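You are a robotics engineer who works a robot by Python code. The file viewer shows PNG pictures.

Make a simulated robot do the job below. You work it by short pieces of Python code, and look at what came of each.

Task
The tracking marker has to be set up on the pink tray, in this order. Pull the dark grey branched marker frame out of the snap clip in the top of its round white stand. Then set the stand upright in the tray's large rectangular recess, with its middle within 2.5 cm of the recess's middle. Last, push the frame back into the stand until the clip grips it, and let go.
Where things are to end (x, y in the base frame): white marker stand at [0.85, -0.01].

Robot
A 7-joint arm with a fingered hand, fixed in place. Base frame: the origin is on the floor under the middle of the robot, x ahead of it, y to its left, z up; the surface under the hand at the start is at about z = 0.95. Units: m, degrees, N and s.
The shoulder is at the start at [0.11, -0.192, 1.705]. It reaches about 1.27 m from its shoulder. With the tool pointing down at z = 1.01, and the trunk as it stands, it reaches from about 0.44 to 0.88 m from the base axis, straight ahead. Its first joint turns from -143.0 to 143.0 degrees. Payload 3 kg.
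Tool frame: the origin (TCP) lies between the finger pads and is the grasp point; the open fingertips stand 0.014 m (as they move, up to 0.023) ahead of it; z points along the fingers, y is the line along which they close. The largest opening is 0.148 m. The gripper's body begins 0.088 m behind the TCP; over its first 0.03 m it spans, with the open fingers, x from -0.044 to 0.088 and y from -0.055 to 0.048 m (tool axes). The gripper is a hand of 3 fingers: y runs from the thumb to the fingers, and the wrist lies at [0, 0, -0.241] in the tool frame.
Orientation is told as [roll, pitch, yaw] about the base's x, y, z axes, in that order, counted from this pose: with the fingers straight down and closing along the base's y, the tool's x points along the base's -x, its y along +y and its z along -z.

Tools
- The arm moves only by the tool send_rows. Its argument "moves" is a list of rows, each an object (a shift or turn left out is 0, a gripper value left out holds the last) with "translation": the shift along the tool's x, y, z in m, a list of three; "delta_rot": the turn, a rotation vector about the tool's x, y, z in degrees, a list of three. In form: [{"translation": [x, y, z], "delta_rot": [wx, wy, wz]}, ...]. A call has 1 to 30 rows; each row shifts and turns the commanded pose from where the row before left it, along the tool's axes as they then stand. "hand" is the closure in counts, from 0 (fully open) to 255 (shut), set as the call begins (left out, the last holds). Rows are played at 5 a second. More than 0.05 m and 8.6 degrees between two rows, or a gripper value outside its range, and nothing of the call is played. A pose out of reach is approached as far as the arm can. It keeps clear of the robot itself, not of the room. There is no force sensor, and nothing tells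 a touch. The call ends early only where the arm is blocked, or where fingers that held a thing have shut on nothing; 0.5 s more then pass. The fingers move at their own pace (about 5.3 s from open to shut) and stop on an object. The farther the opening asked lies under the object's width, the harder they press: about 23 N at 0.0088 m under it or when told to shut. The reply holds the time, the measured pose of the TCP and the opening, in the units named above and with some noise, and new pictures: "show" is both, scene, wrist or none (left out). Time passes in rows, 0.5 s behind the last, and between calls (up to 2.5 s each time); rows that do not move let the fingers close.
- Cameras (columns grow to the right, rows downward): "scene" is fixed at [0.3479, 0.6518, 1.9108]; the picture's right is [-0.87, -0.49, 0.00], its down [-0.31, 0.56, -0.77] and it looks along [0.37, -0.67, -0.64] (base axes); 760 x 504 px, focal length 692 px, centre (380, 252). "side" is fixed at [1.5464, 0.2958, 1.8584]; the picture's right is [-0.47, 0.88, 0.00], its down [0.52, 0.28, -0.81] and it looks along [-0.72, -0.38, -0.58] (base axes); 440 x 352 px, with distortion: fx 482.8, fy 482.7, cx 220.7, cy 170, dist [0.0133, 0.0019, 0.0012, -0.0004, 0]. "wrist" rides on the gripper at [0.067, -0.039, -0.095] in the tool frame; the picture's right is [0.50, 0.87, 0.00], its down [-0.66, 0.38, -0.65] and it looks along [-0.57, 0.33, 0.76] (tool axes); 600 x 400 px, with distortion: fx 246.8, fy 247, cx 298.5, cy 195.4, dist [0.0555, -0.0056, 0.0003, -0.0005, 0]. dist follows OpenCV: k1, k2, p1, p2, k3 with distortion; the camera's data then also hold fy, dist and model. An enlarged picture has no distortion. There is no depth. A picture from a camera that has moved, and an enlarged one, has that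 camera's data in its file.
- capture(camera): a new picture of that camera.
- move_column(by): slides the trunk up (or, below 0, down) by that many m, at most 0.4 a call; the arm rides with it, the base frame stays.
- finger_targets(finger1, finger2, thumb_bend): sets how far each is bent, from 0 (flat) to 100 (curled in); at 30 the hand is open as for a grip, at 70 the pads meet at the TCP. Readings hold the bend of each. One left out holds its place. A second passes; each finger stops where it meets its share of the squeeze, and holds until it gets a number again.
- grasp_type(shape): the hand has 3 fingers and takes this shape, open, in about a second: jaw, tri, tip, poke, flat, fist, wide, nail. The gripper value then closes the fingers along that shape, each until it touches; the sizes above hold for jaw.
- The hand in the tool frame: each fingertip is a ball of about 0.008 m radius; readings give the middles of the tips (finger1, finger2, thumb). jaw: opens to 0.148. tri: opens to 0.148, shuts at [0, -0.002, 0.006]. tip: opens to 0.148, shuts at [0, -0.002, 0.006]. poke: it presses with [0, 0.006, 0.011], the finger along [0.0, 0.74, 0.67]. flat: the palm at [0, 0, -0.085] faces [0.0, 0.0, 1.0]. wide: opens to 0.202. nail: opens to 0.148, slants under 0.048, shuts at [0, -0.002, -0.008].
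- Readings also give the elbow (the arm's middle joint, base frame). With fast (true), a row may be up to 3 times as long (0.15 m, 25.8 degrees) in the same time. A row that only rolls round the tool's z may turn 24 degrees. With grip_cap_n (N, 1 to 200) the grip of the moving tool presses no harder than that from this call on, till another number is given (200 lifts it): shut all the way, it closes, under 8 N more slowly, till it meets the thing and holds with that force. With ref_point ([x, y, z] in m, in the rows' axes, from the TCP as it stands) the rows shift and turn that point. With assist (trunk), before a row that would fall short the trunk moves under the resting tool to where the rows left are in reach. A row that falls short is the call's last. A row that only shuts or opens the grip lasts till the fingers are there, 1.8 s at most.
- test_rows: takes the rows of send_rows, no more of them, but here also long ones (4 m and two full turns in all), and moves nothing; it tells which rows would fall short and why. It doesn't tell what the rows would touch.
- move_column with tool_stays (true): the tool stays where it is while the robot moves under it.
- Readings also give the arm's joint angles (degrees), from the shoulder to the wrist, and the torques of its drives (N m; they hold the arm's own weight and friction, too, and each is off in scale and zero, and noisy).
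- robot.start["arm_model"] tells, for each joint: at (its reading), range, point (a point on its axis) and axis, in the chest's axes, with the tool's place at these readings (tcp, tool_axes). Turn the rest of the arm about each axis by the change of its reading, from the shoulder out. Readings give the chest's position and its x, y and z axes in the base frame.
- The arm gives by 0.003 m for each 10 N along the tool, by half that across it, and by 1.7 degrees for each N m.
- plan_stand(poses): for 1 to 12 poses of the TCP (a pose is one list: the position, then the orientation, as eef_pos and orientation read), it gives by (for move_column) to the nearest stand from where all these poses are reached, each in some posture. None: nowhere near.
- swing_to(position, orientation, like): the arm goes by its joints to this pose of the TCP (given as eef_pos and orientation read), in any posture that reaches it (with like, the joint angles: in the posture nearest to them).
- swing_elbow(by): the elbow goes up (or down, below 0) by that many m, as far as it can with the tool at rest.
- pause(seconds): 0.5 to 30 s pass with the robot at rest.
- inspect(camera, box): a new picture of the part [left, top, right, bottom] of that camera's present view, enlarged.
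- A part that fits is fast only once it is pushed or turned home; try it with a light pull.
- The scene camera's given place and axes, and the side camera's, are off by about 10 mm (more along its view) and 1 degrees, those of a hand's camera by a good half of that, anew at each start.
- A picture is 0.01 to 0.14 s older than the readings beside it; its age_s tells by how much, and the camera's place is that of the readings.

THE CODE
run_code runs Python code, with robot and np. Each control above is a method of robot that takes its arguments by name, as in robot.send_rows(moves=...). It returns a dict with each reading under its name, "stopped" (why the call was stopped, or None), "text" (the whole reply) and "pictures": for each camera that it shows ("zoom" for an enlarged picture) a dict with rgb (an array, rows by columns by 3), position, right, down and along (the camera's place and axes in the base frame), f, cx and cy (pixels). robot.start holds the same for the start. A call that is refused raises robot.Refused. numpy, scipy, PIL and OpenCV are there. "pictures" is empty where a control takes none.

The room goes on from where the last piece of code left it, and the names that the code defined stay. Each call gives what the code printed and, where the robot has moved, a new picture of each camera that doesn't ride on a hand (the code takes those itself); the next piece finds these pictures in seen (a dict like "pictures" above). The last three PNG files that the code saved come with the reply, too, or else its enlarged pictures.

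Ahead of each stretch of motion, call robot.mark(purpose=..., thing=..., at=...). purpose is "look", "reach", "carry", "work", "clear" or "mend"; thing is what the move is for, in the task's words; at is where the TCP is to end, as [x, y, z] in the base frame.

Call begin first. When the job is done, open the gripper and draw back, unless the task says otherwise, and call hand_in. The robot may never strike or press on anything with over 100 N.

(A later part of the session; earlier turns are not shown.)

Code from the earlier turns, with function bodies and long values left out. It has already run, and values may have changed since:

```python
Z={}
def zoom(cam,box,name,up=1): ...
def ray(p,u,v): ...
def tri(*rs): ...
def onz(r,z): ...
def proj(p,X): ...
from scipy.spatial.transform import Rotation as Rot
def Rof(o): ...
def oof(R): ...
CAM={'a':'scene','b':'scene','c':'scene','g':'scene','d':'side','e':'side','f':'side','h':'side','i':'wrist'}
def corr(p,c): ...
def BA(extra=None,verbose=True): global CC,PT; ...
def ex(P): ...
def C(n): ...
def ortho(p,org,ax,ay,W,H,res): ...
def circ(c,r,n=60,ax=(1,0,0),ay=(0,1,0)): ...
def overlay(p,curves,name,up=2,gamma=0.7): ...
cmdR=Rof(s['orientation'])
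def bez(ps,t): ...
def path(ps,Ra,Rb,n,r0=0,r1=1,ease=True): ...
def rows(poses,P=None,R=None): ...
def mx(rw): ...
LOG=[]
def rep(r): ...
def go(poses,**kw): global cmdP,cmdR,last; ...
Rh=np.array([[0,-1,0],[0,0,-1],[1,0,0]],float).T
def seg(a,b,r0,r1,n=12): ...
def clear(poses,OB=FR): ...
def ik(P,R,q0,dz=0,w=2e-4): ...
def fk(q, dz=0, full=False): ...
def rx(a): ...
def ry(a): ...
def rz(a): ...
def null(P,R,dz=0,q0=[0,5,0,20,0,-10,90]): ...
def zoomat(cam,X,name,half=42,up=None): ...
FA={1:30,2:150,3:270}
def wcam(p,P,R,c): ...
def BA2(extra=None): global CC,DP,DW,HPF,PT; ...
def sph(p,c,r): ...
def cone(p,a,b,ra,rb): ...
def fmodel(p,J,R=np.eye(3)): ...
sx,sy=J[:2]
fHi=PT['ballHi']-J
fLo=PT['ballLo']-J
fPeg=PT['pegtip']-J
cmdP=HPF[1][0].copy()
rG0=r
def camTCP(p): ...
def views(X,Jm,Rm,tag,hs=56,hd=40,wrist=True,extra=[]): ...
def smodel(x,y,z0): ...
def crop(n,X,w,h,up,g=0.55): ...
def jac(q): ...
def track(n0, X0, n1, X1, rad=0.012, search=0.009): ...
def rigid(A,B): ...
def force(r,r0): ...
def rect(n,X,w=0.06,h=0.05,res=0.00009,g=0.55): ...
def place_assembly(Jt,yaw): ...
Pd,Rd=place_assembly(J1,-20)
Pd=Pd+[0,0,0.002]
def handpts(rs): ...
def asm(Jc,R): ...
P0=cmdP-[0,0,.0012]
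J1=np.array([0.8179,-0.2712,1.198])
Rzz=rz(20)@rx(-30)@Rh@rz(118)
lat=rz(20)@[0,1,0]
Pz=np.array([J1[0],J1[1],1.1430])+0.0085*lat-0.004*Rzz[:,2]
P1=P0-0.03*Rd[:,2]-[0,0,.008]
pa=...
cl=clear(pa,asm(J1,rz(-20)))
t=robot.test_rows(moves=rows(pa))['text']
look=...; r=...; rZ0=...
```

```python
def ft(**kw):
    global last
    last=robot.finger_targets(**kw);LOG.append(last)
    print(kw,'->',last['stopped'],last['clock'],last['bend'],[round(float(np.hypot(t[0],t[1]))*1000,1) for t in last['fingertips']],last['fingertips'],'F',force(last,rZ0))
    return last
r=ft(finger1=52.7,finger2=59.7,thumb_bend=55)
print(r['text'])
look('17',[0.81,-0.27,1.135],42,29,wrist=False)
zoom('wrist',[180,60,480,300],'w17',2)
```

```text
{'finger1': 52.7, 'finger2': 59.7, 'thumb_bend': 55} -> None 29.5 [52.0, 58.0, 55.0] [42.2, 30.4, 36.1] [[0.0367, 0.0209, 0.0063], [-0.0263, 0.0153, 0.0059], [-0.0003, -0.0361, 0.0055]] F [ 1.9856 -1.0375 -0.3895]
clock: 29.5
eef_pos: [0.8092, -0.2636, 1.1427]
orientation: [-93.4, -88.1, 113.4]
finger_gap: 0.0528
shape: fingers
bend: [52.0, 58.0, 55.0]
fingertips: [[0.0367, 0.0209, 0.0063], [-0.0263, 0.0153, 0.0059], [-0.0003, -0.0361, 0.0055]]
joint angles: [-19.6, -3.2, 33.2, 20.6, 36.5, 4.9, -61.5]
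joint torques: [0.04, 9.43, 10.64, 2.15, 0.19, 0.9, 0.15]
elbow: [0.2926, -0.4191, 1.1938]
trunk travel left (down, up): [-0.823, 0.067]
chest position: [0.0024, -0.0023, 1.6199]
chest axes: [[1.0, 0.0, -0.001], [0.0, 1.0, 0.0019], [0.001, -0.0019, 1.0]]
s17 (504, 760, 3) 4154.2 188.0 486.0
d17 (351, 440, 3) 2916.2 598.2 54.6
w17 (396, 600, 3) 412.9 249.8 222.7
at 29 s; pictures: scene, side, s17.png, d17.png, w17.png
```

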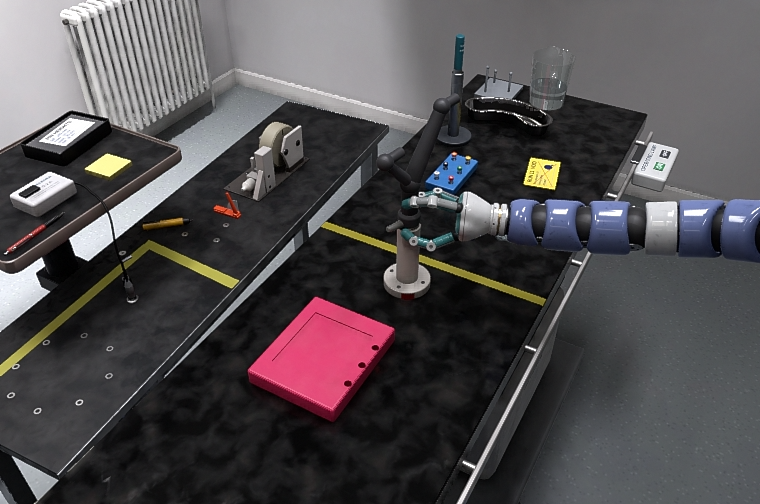

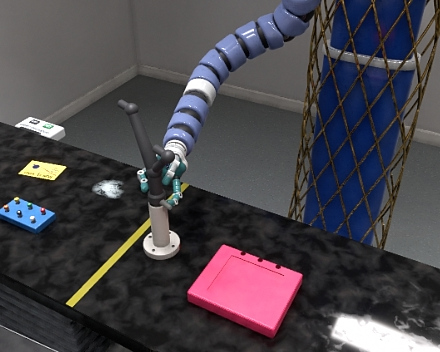

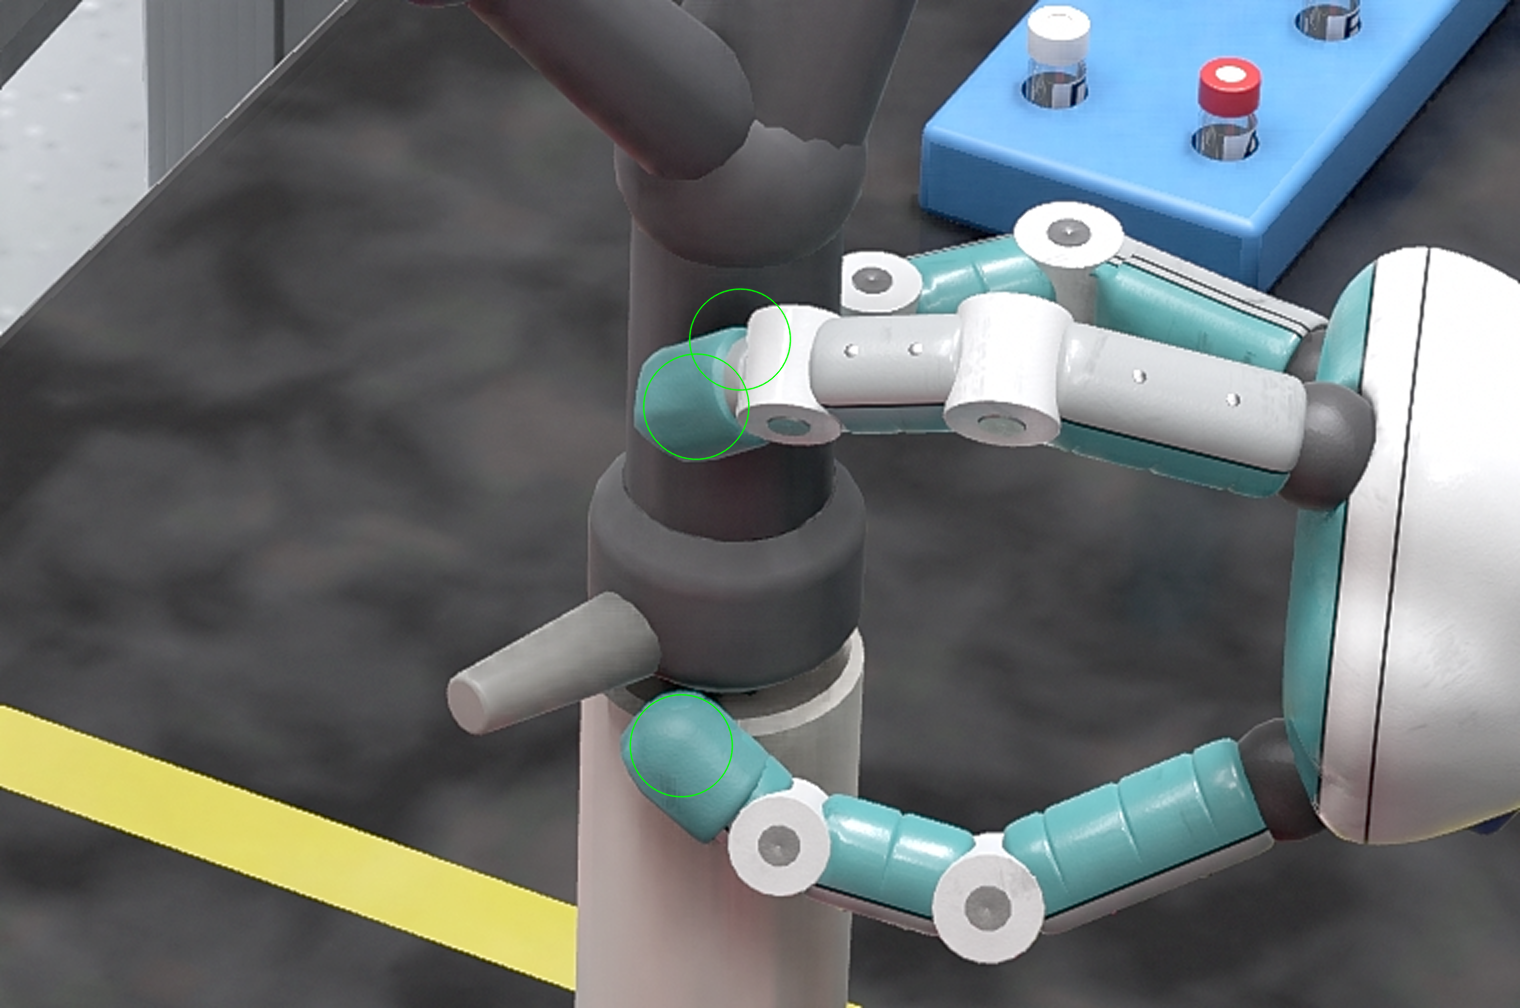

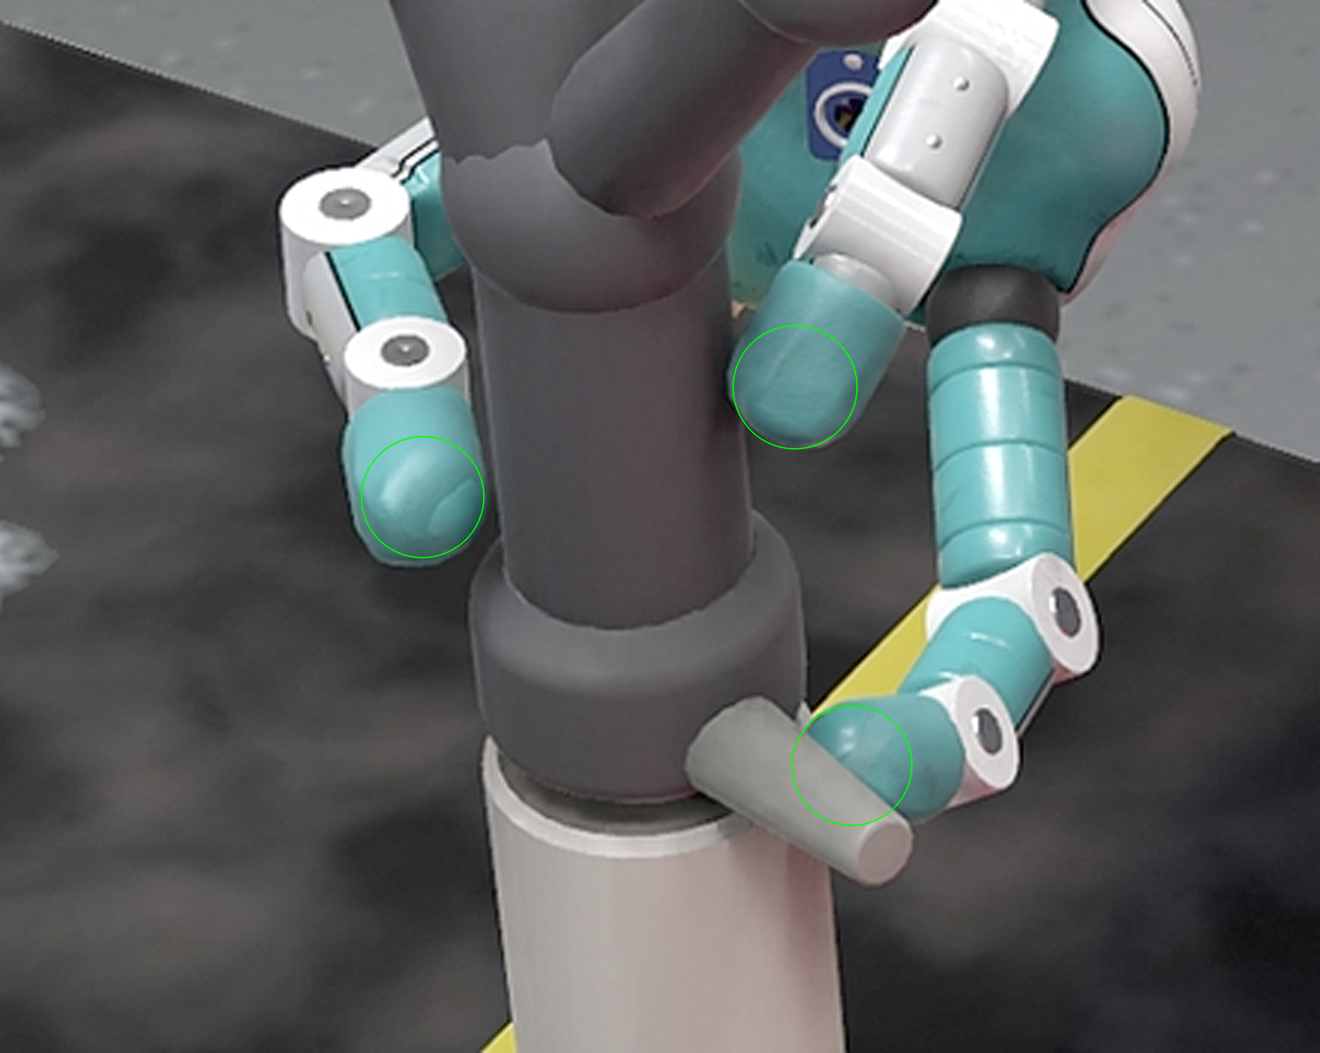

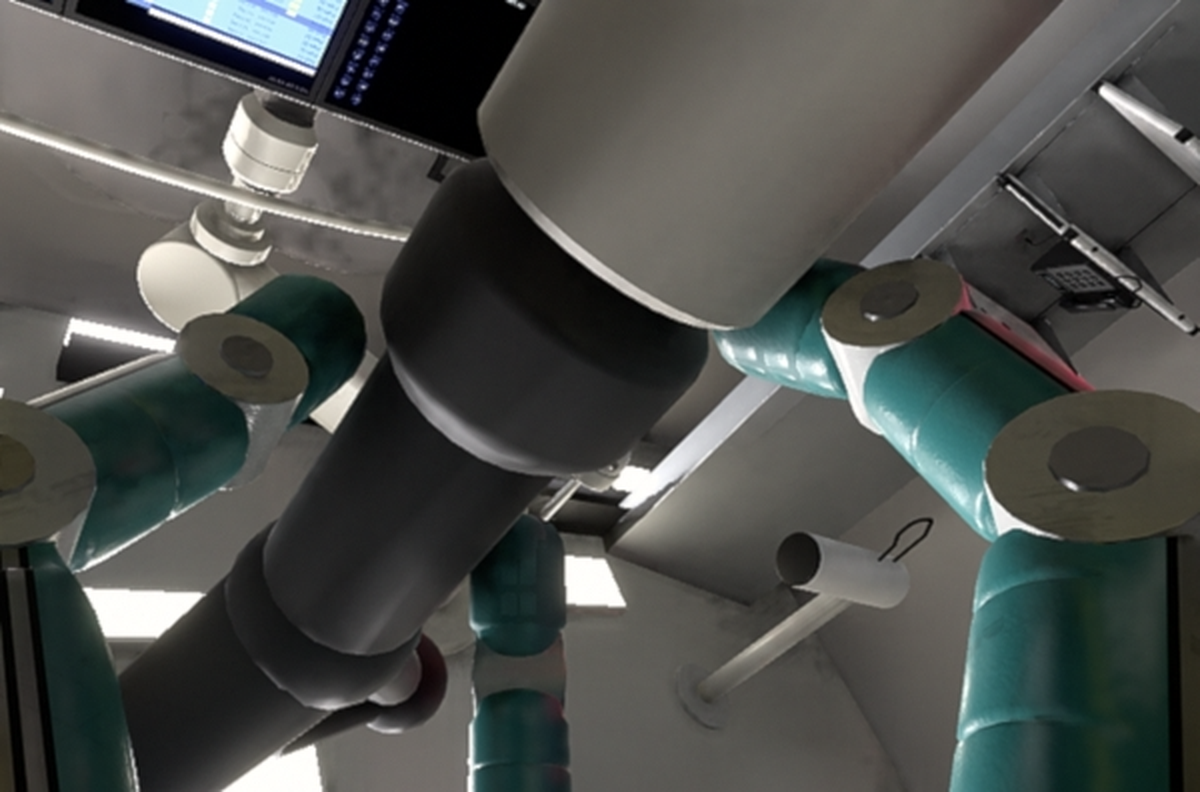

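```python
robot.mark(purpose='work',thing='dark grey branched marker frame',at=[float(a) for a in Pz+[0,0,.006]])
r=go([(Pz+[0,0,0.0018],Rzz)])
r=ft(thumb_bend=61)
def asm_pose(tag,ref='ref2',guess=np.zeros(3)):
    out={}
    for k,X in AP2.items():
        zoomat('scene',X+guess,'s'+tag+k,42,1);zoomat('side',X+guess,'d'+tag+k,29,1)
        out[k]=tri(track('s'+ref+k,X,'s'+tag+k,X+guess,AR[k]),track('d'+ref+k,X,'d'+tag+k,X+guess,AR[k]))[0]
    return out
look('18',[0.81,-0.27,1.135],42,29,Jm=J1,Rm=rz(-20),tips=False)
zoom('wrist',[180,60,480,300],'w18',2)
```

```text
stopped None
clock 30.0
eef_pos [0.8098, -0.2634, 1.1449]
orientation [-93.5, -88.1, 113.5]
finger_gap 0.0525
bend [52.0, 59.0, 55.0]
fingertips [[0.0367, 0.0209, 0.0063], [-0.0247, 0.0145, 0.0058], [-0.0003, -0.0361, 0.0055]]
joint angles [-19.4, -3.2, 33.4, 20.7, 36.6, 4.9, -61.3]
joint torques [0.02, 9.51, 10.04, 1.34, 0.23, 1.05, 0.13]
err mm [-1.4341  1.1807  0.1   ] deg [ 0.137  -0.0736  0.002 ]
{'thumb_bend': 61} -> None 31.2 [52.0, 58.0, 61.0] [41.7, 30.1, 25.6] [[0.0357, 0.0215, 0.0061], [-0.0246, 0.0174, 0.0061], [0.0, -0.0256, 0.006]] F [ 0.1732  1.6358 -7.0545]
s18 (504, 760, 3) 4154.2 188.0 486.0
d18 (351, 440, 3) 2916.2 598.2 54.6
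w18 (396, 600, 3) 412.9 249.8 222.7
at 31 s; pictures: scene, side, s18.png, d18.png, w18.png
```

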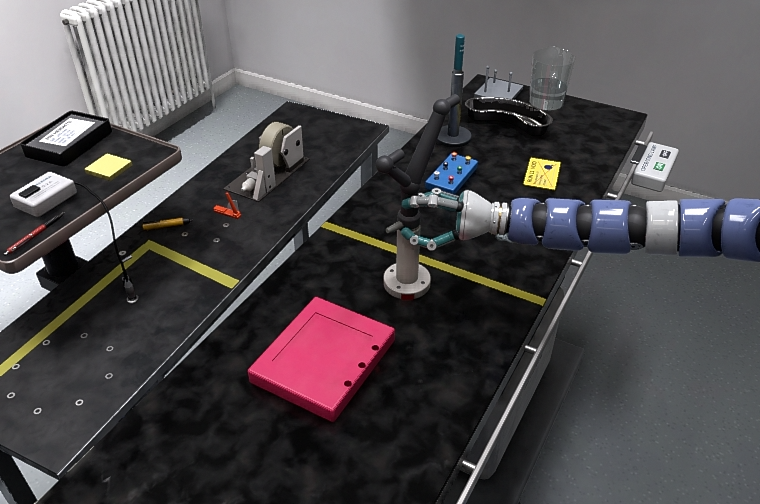

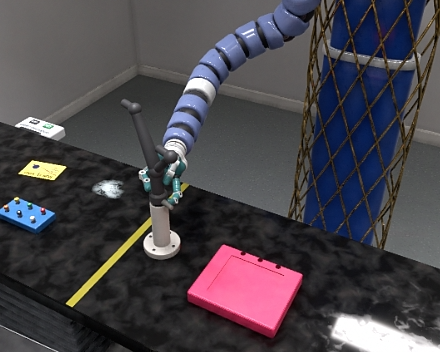

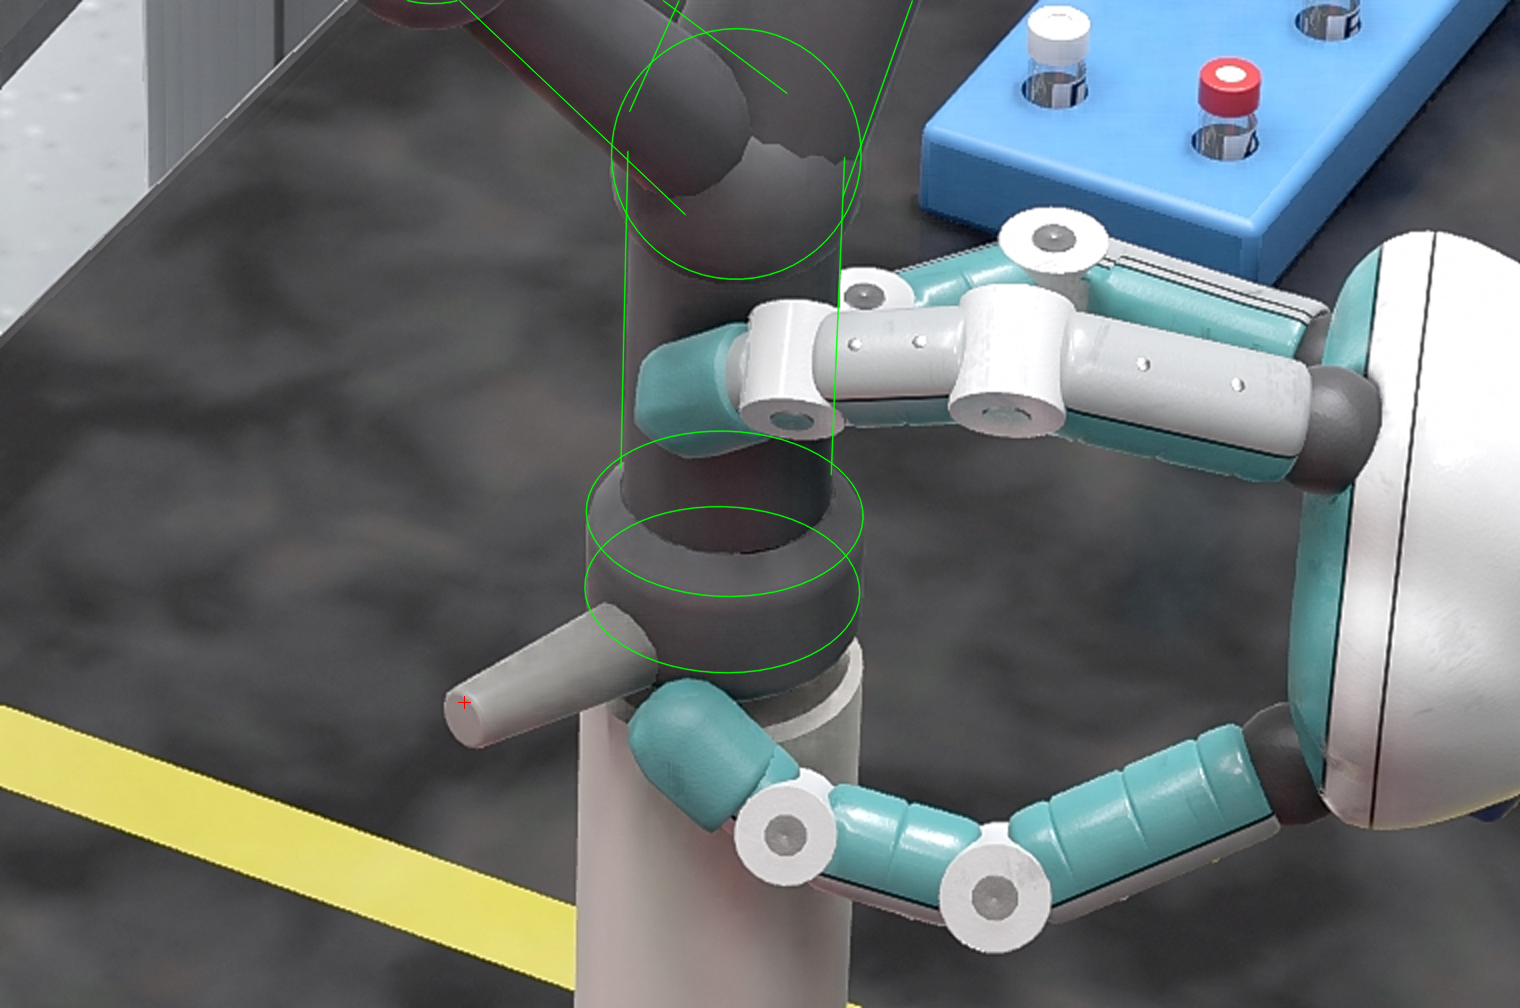

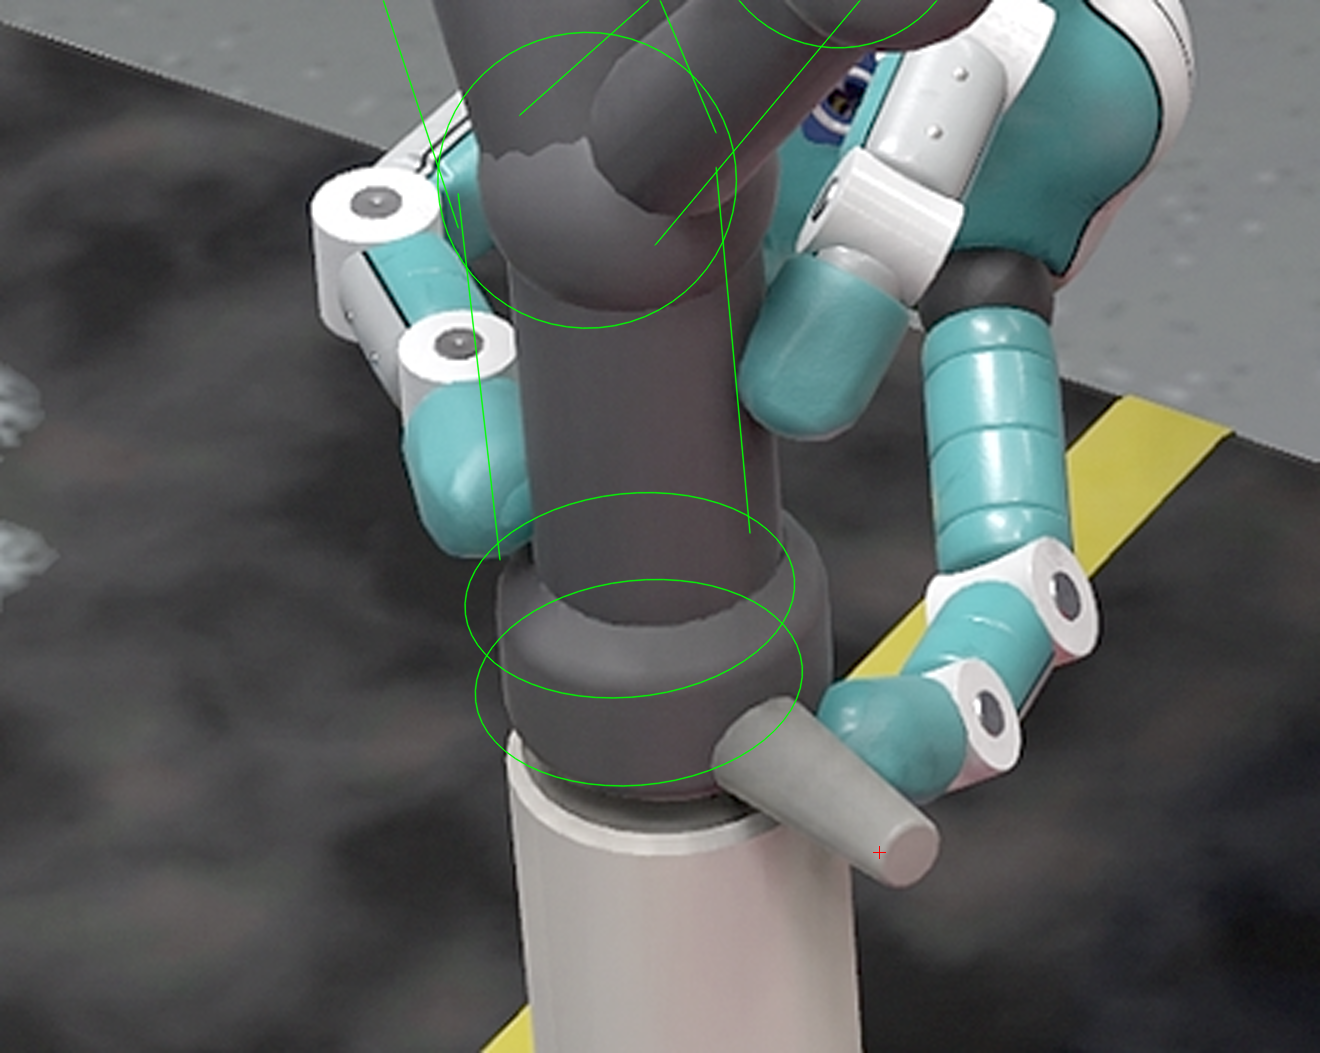

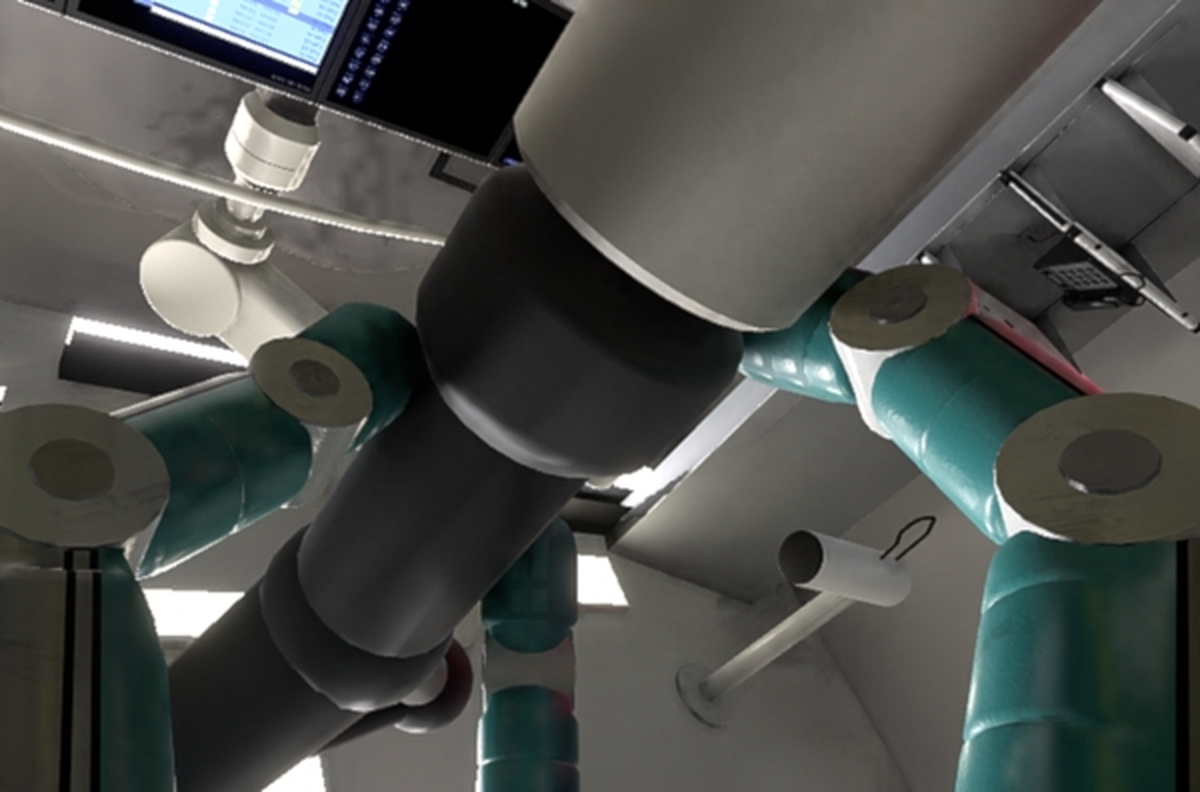

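```python
r=ft(thumb_bend=65)
fw=rz(20)@np.array([1.,0,0])
def about(P,R,c,axis,deg):
    M=Rot.from_rotvec(np.array(axis)*np.radians(deg)).as_matrix();return c+M@(P-c),M@R
Pn,Rn=about(cmdP,cmdR,np.array([J1[0],J1[1],0.951]),fw,2.0)
Pn=Pn+[0,0,.0045]
r=go(path([cmdP,Pn],cmdR,Rn,3));print('F',force(r,rZ0))
views([0.816,-0.27,1.08],J1,rz(-20),'19',72,56,extra=smodel(J1[0],J1[1],0.951),wrist=False)
zoom('wrist',[180,60,480,300],'w19',2)
```

```text
{'thumb_bend': 65} -> None 32.5 [51.0, 58.0, 63.0] [42.9, 31.0, 24.6] [[0.0356, 0.024, 0.0064], [-0.0249, 0.0185, 0.0068], [0.0004, -0.0246, 0.007]] F [ 0.7151 -0.081  -3.4268]
stopped None
clock 33.8
eef_pos [0.8125, -0.2711, 1.1478]
orientation [78.7, -89.9, -58.6]
finger_gap 0.0446
bend [51.0, 58.0, 63.0]
fingertips [[0.0374, 0.0229, 0.0069], [-0.023, 0.0185, 0.0068], [0.0004, -0.0246, 0.007]]
joint angles [-18.4, -2.9, 33.4, 20.5, 29.6, 5.0, -52.6]
joint torques [-0.4, 17.34, 11.84, 4.41, 0.5, 6.2, -0.12]
err mm [-1.0491 -0.1588 -1.6786] deg [0.0854 0.052  0.1   ]
F [ 0.3267 -0.367  11.9709]
s19 (504, 760, 3) 2423.3 280.2 311.5
d19 (351, 440, 3) 1513.3 416.1 53.3
w19 (396, 600, 3) 412.9 249.8 222.7
at 34 s; pictures: scene, side, s19.png, d19.png, w19.png
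```

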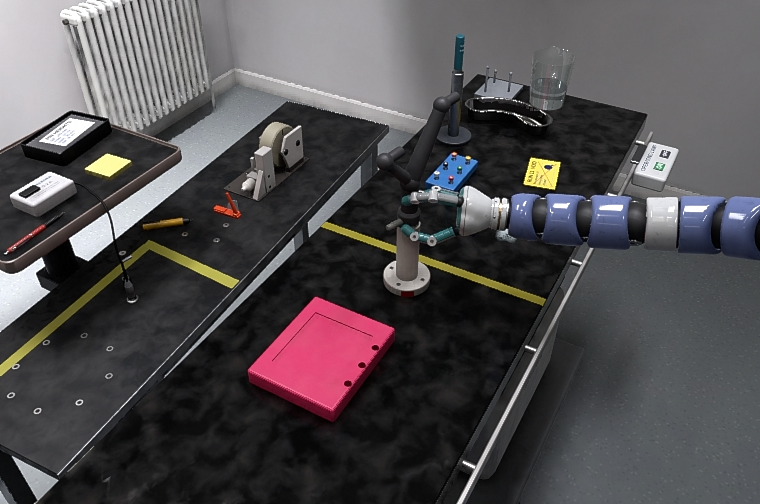

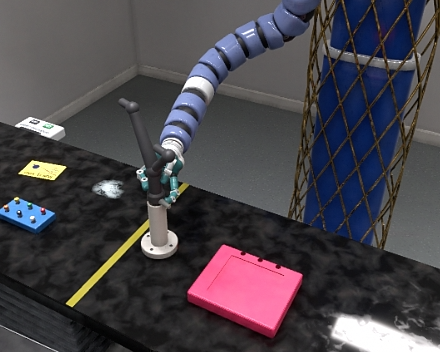

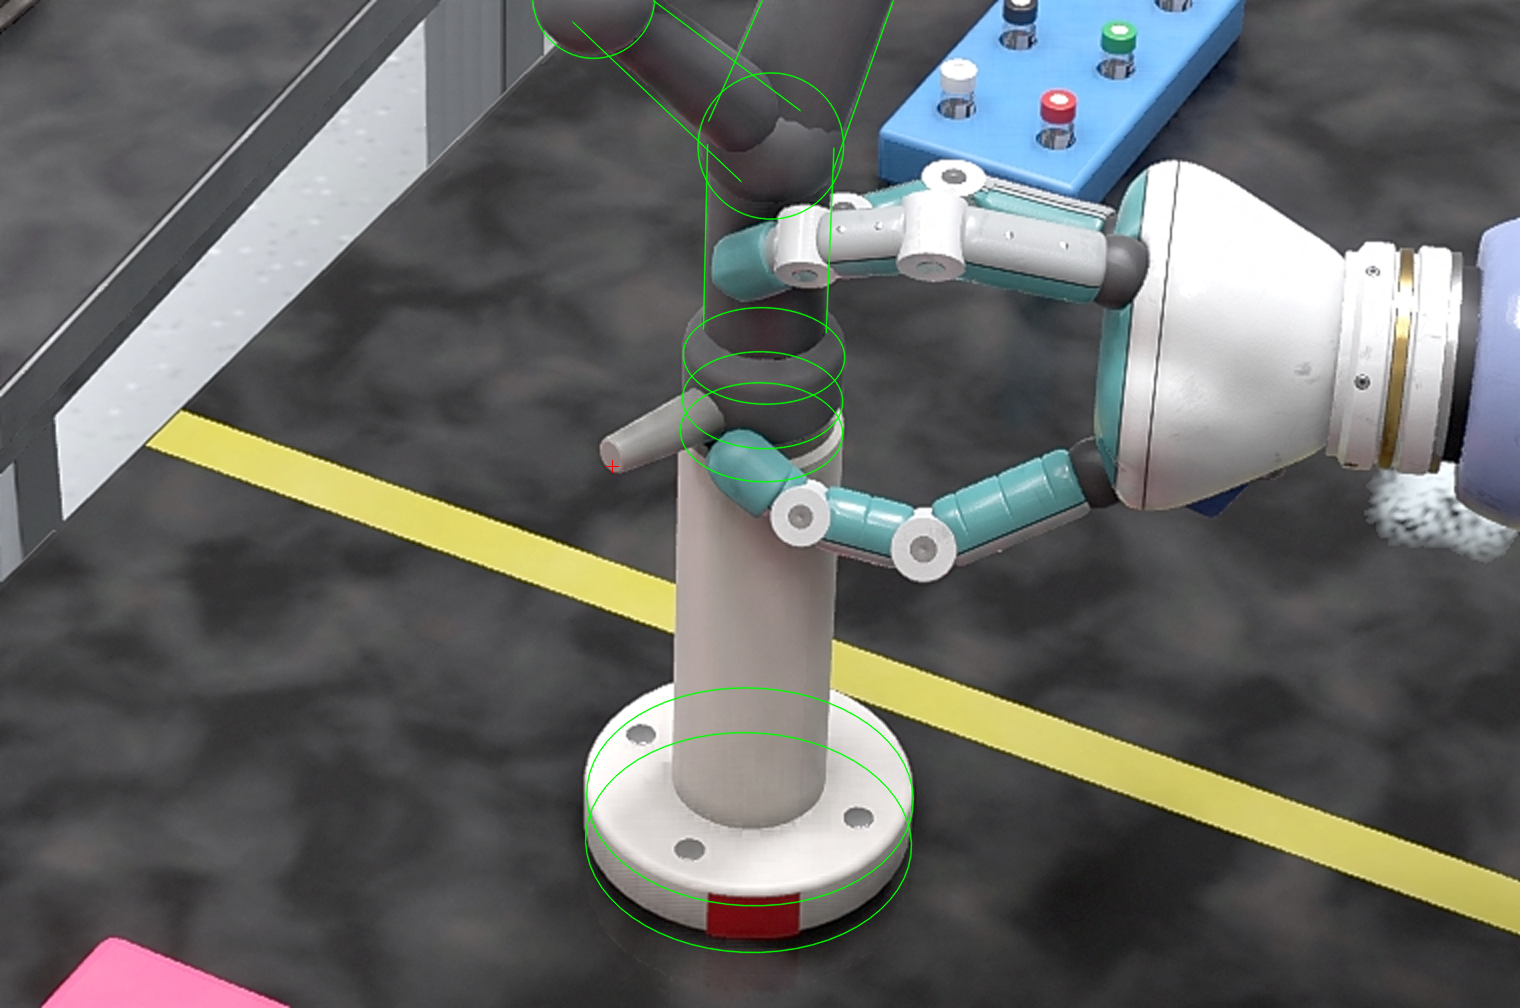

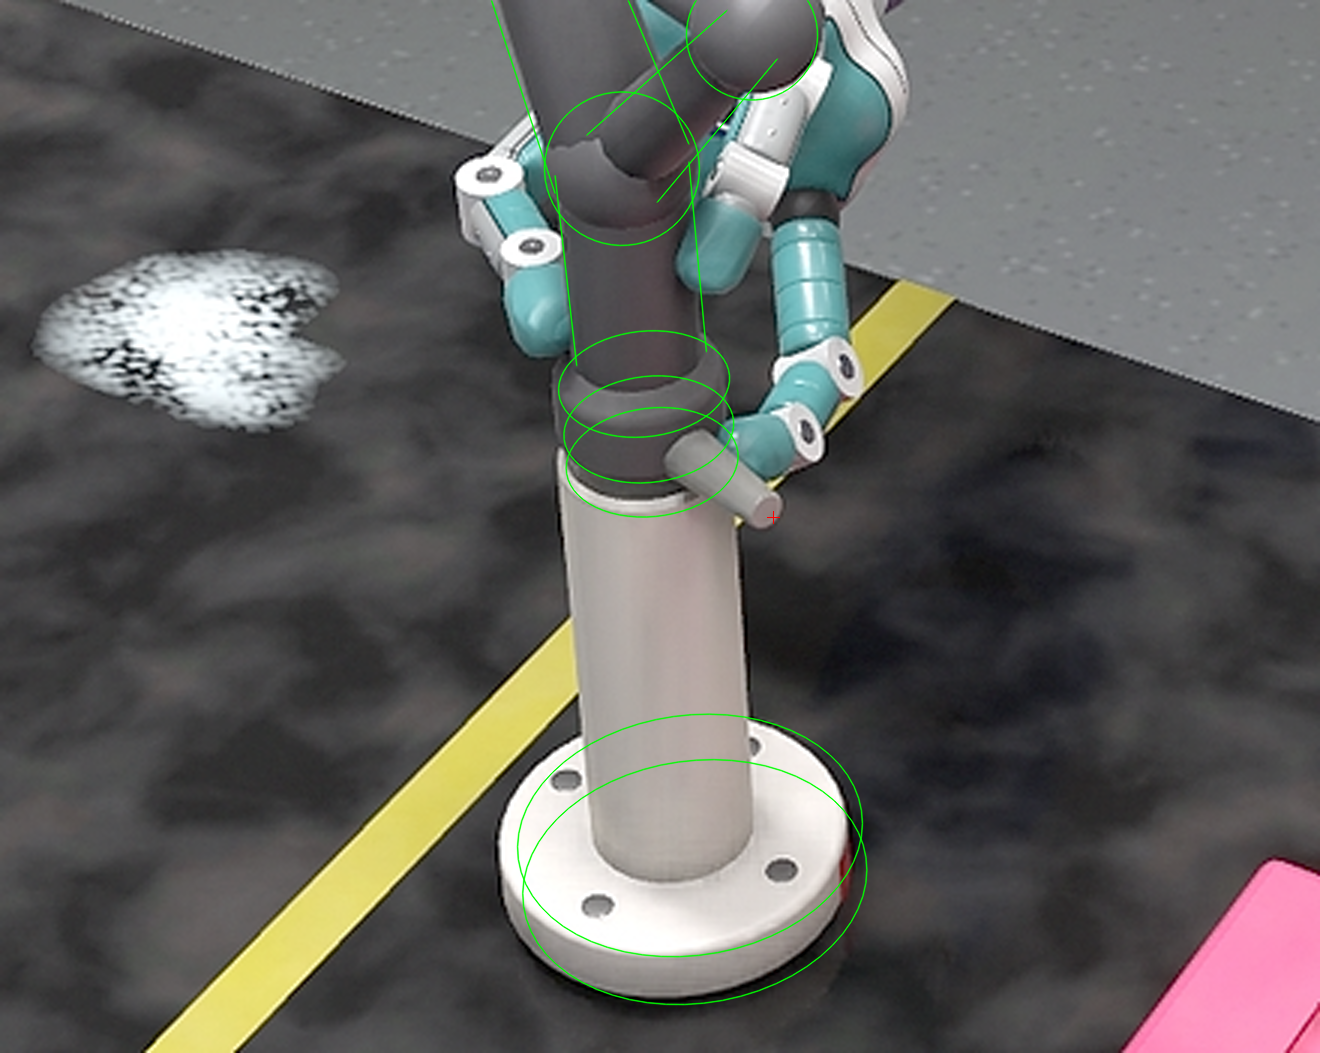

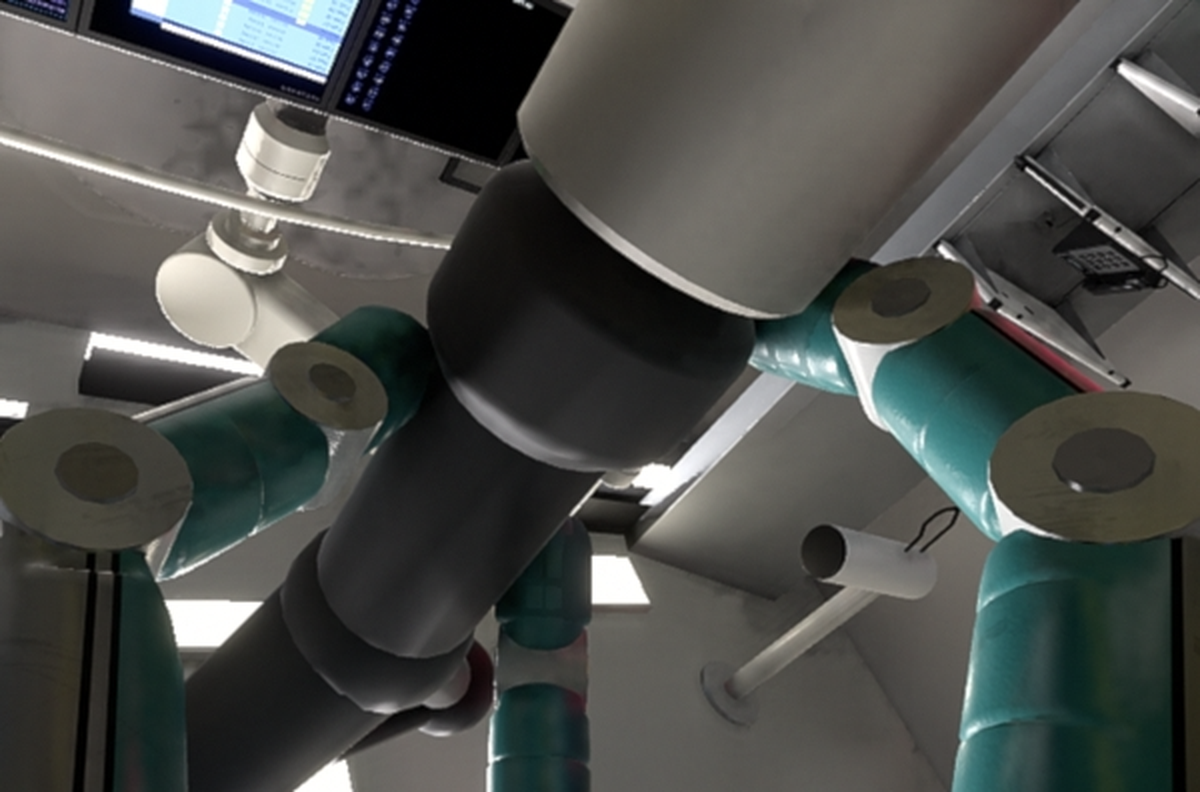

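```python
r=ft(finger1=50.3,finger2=56.7,thumb_bend=66)
def lk(tag):
    views([0.816,-0.27,1.08],J1,rz(-20),tag,72,56,extra=smodel(J1[0],J1[1],0.951),wrist=False)
    zoom('wrist',[180,60,480,300],'w'+tag,2)
lk('20')
```

```text
{'finger1': 50.3, 'finger2': 56.7, 'thumb_bend': 66} -> None 35.4 [50.0, 57.0, 63.0] [44.7, 32.2, 23.2] [[0.0387, 0.0224, 0.008], [-0.0247, 0.0206, 0.0082], [-0.0006, -0.0232, 0.0075]] F [-0.7706 -2.2178 10.1099]
s20 (504, 760, 3) 2423.3 280.2 311.5
d20 (351, 440, 3) 1513.3 416.1 53.3
w20 (396, 600, 3) 412.9 249.8 222.7
at 35 s; pictures: scene, side, s20.png, d20.png, w20.png
```

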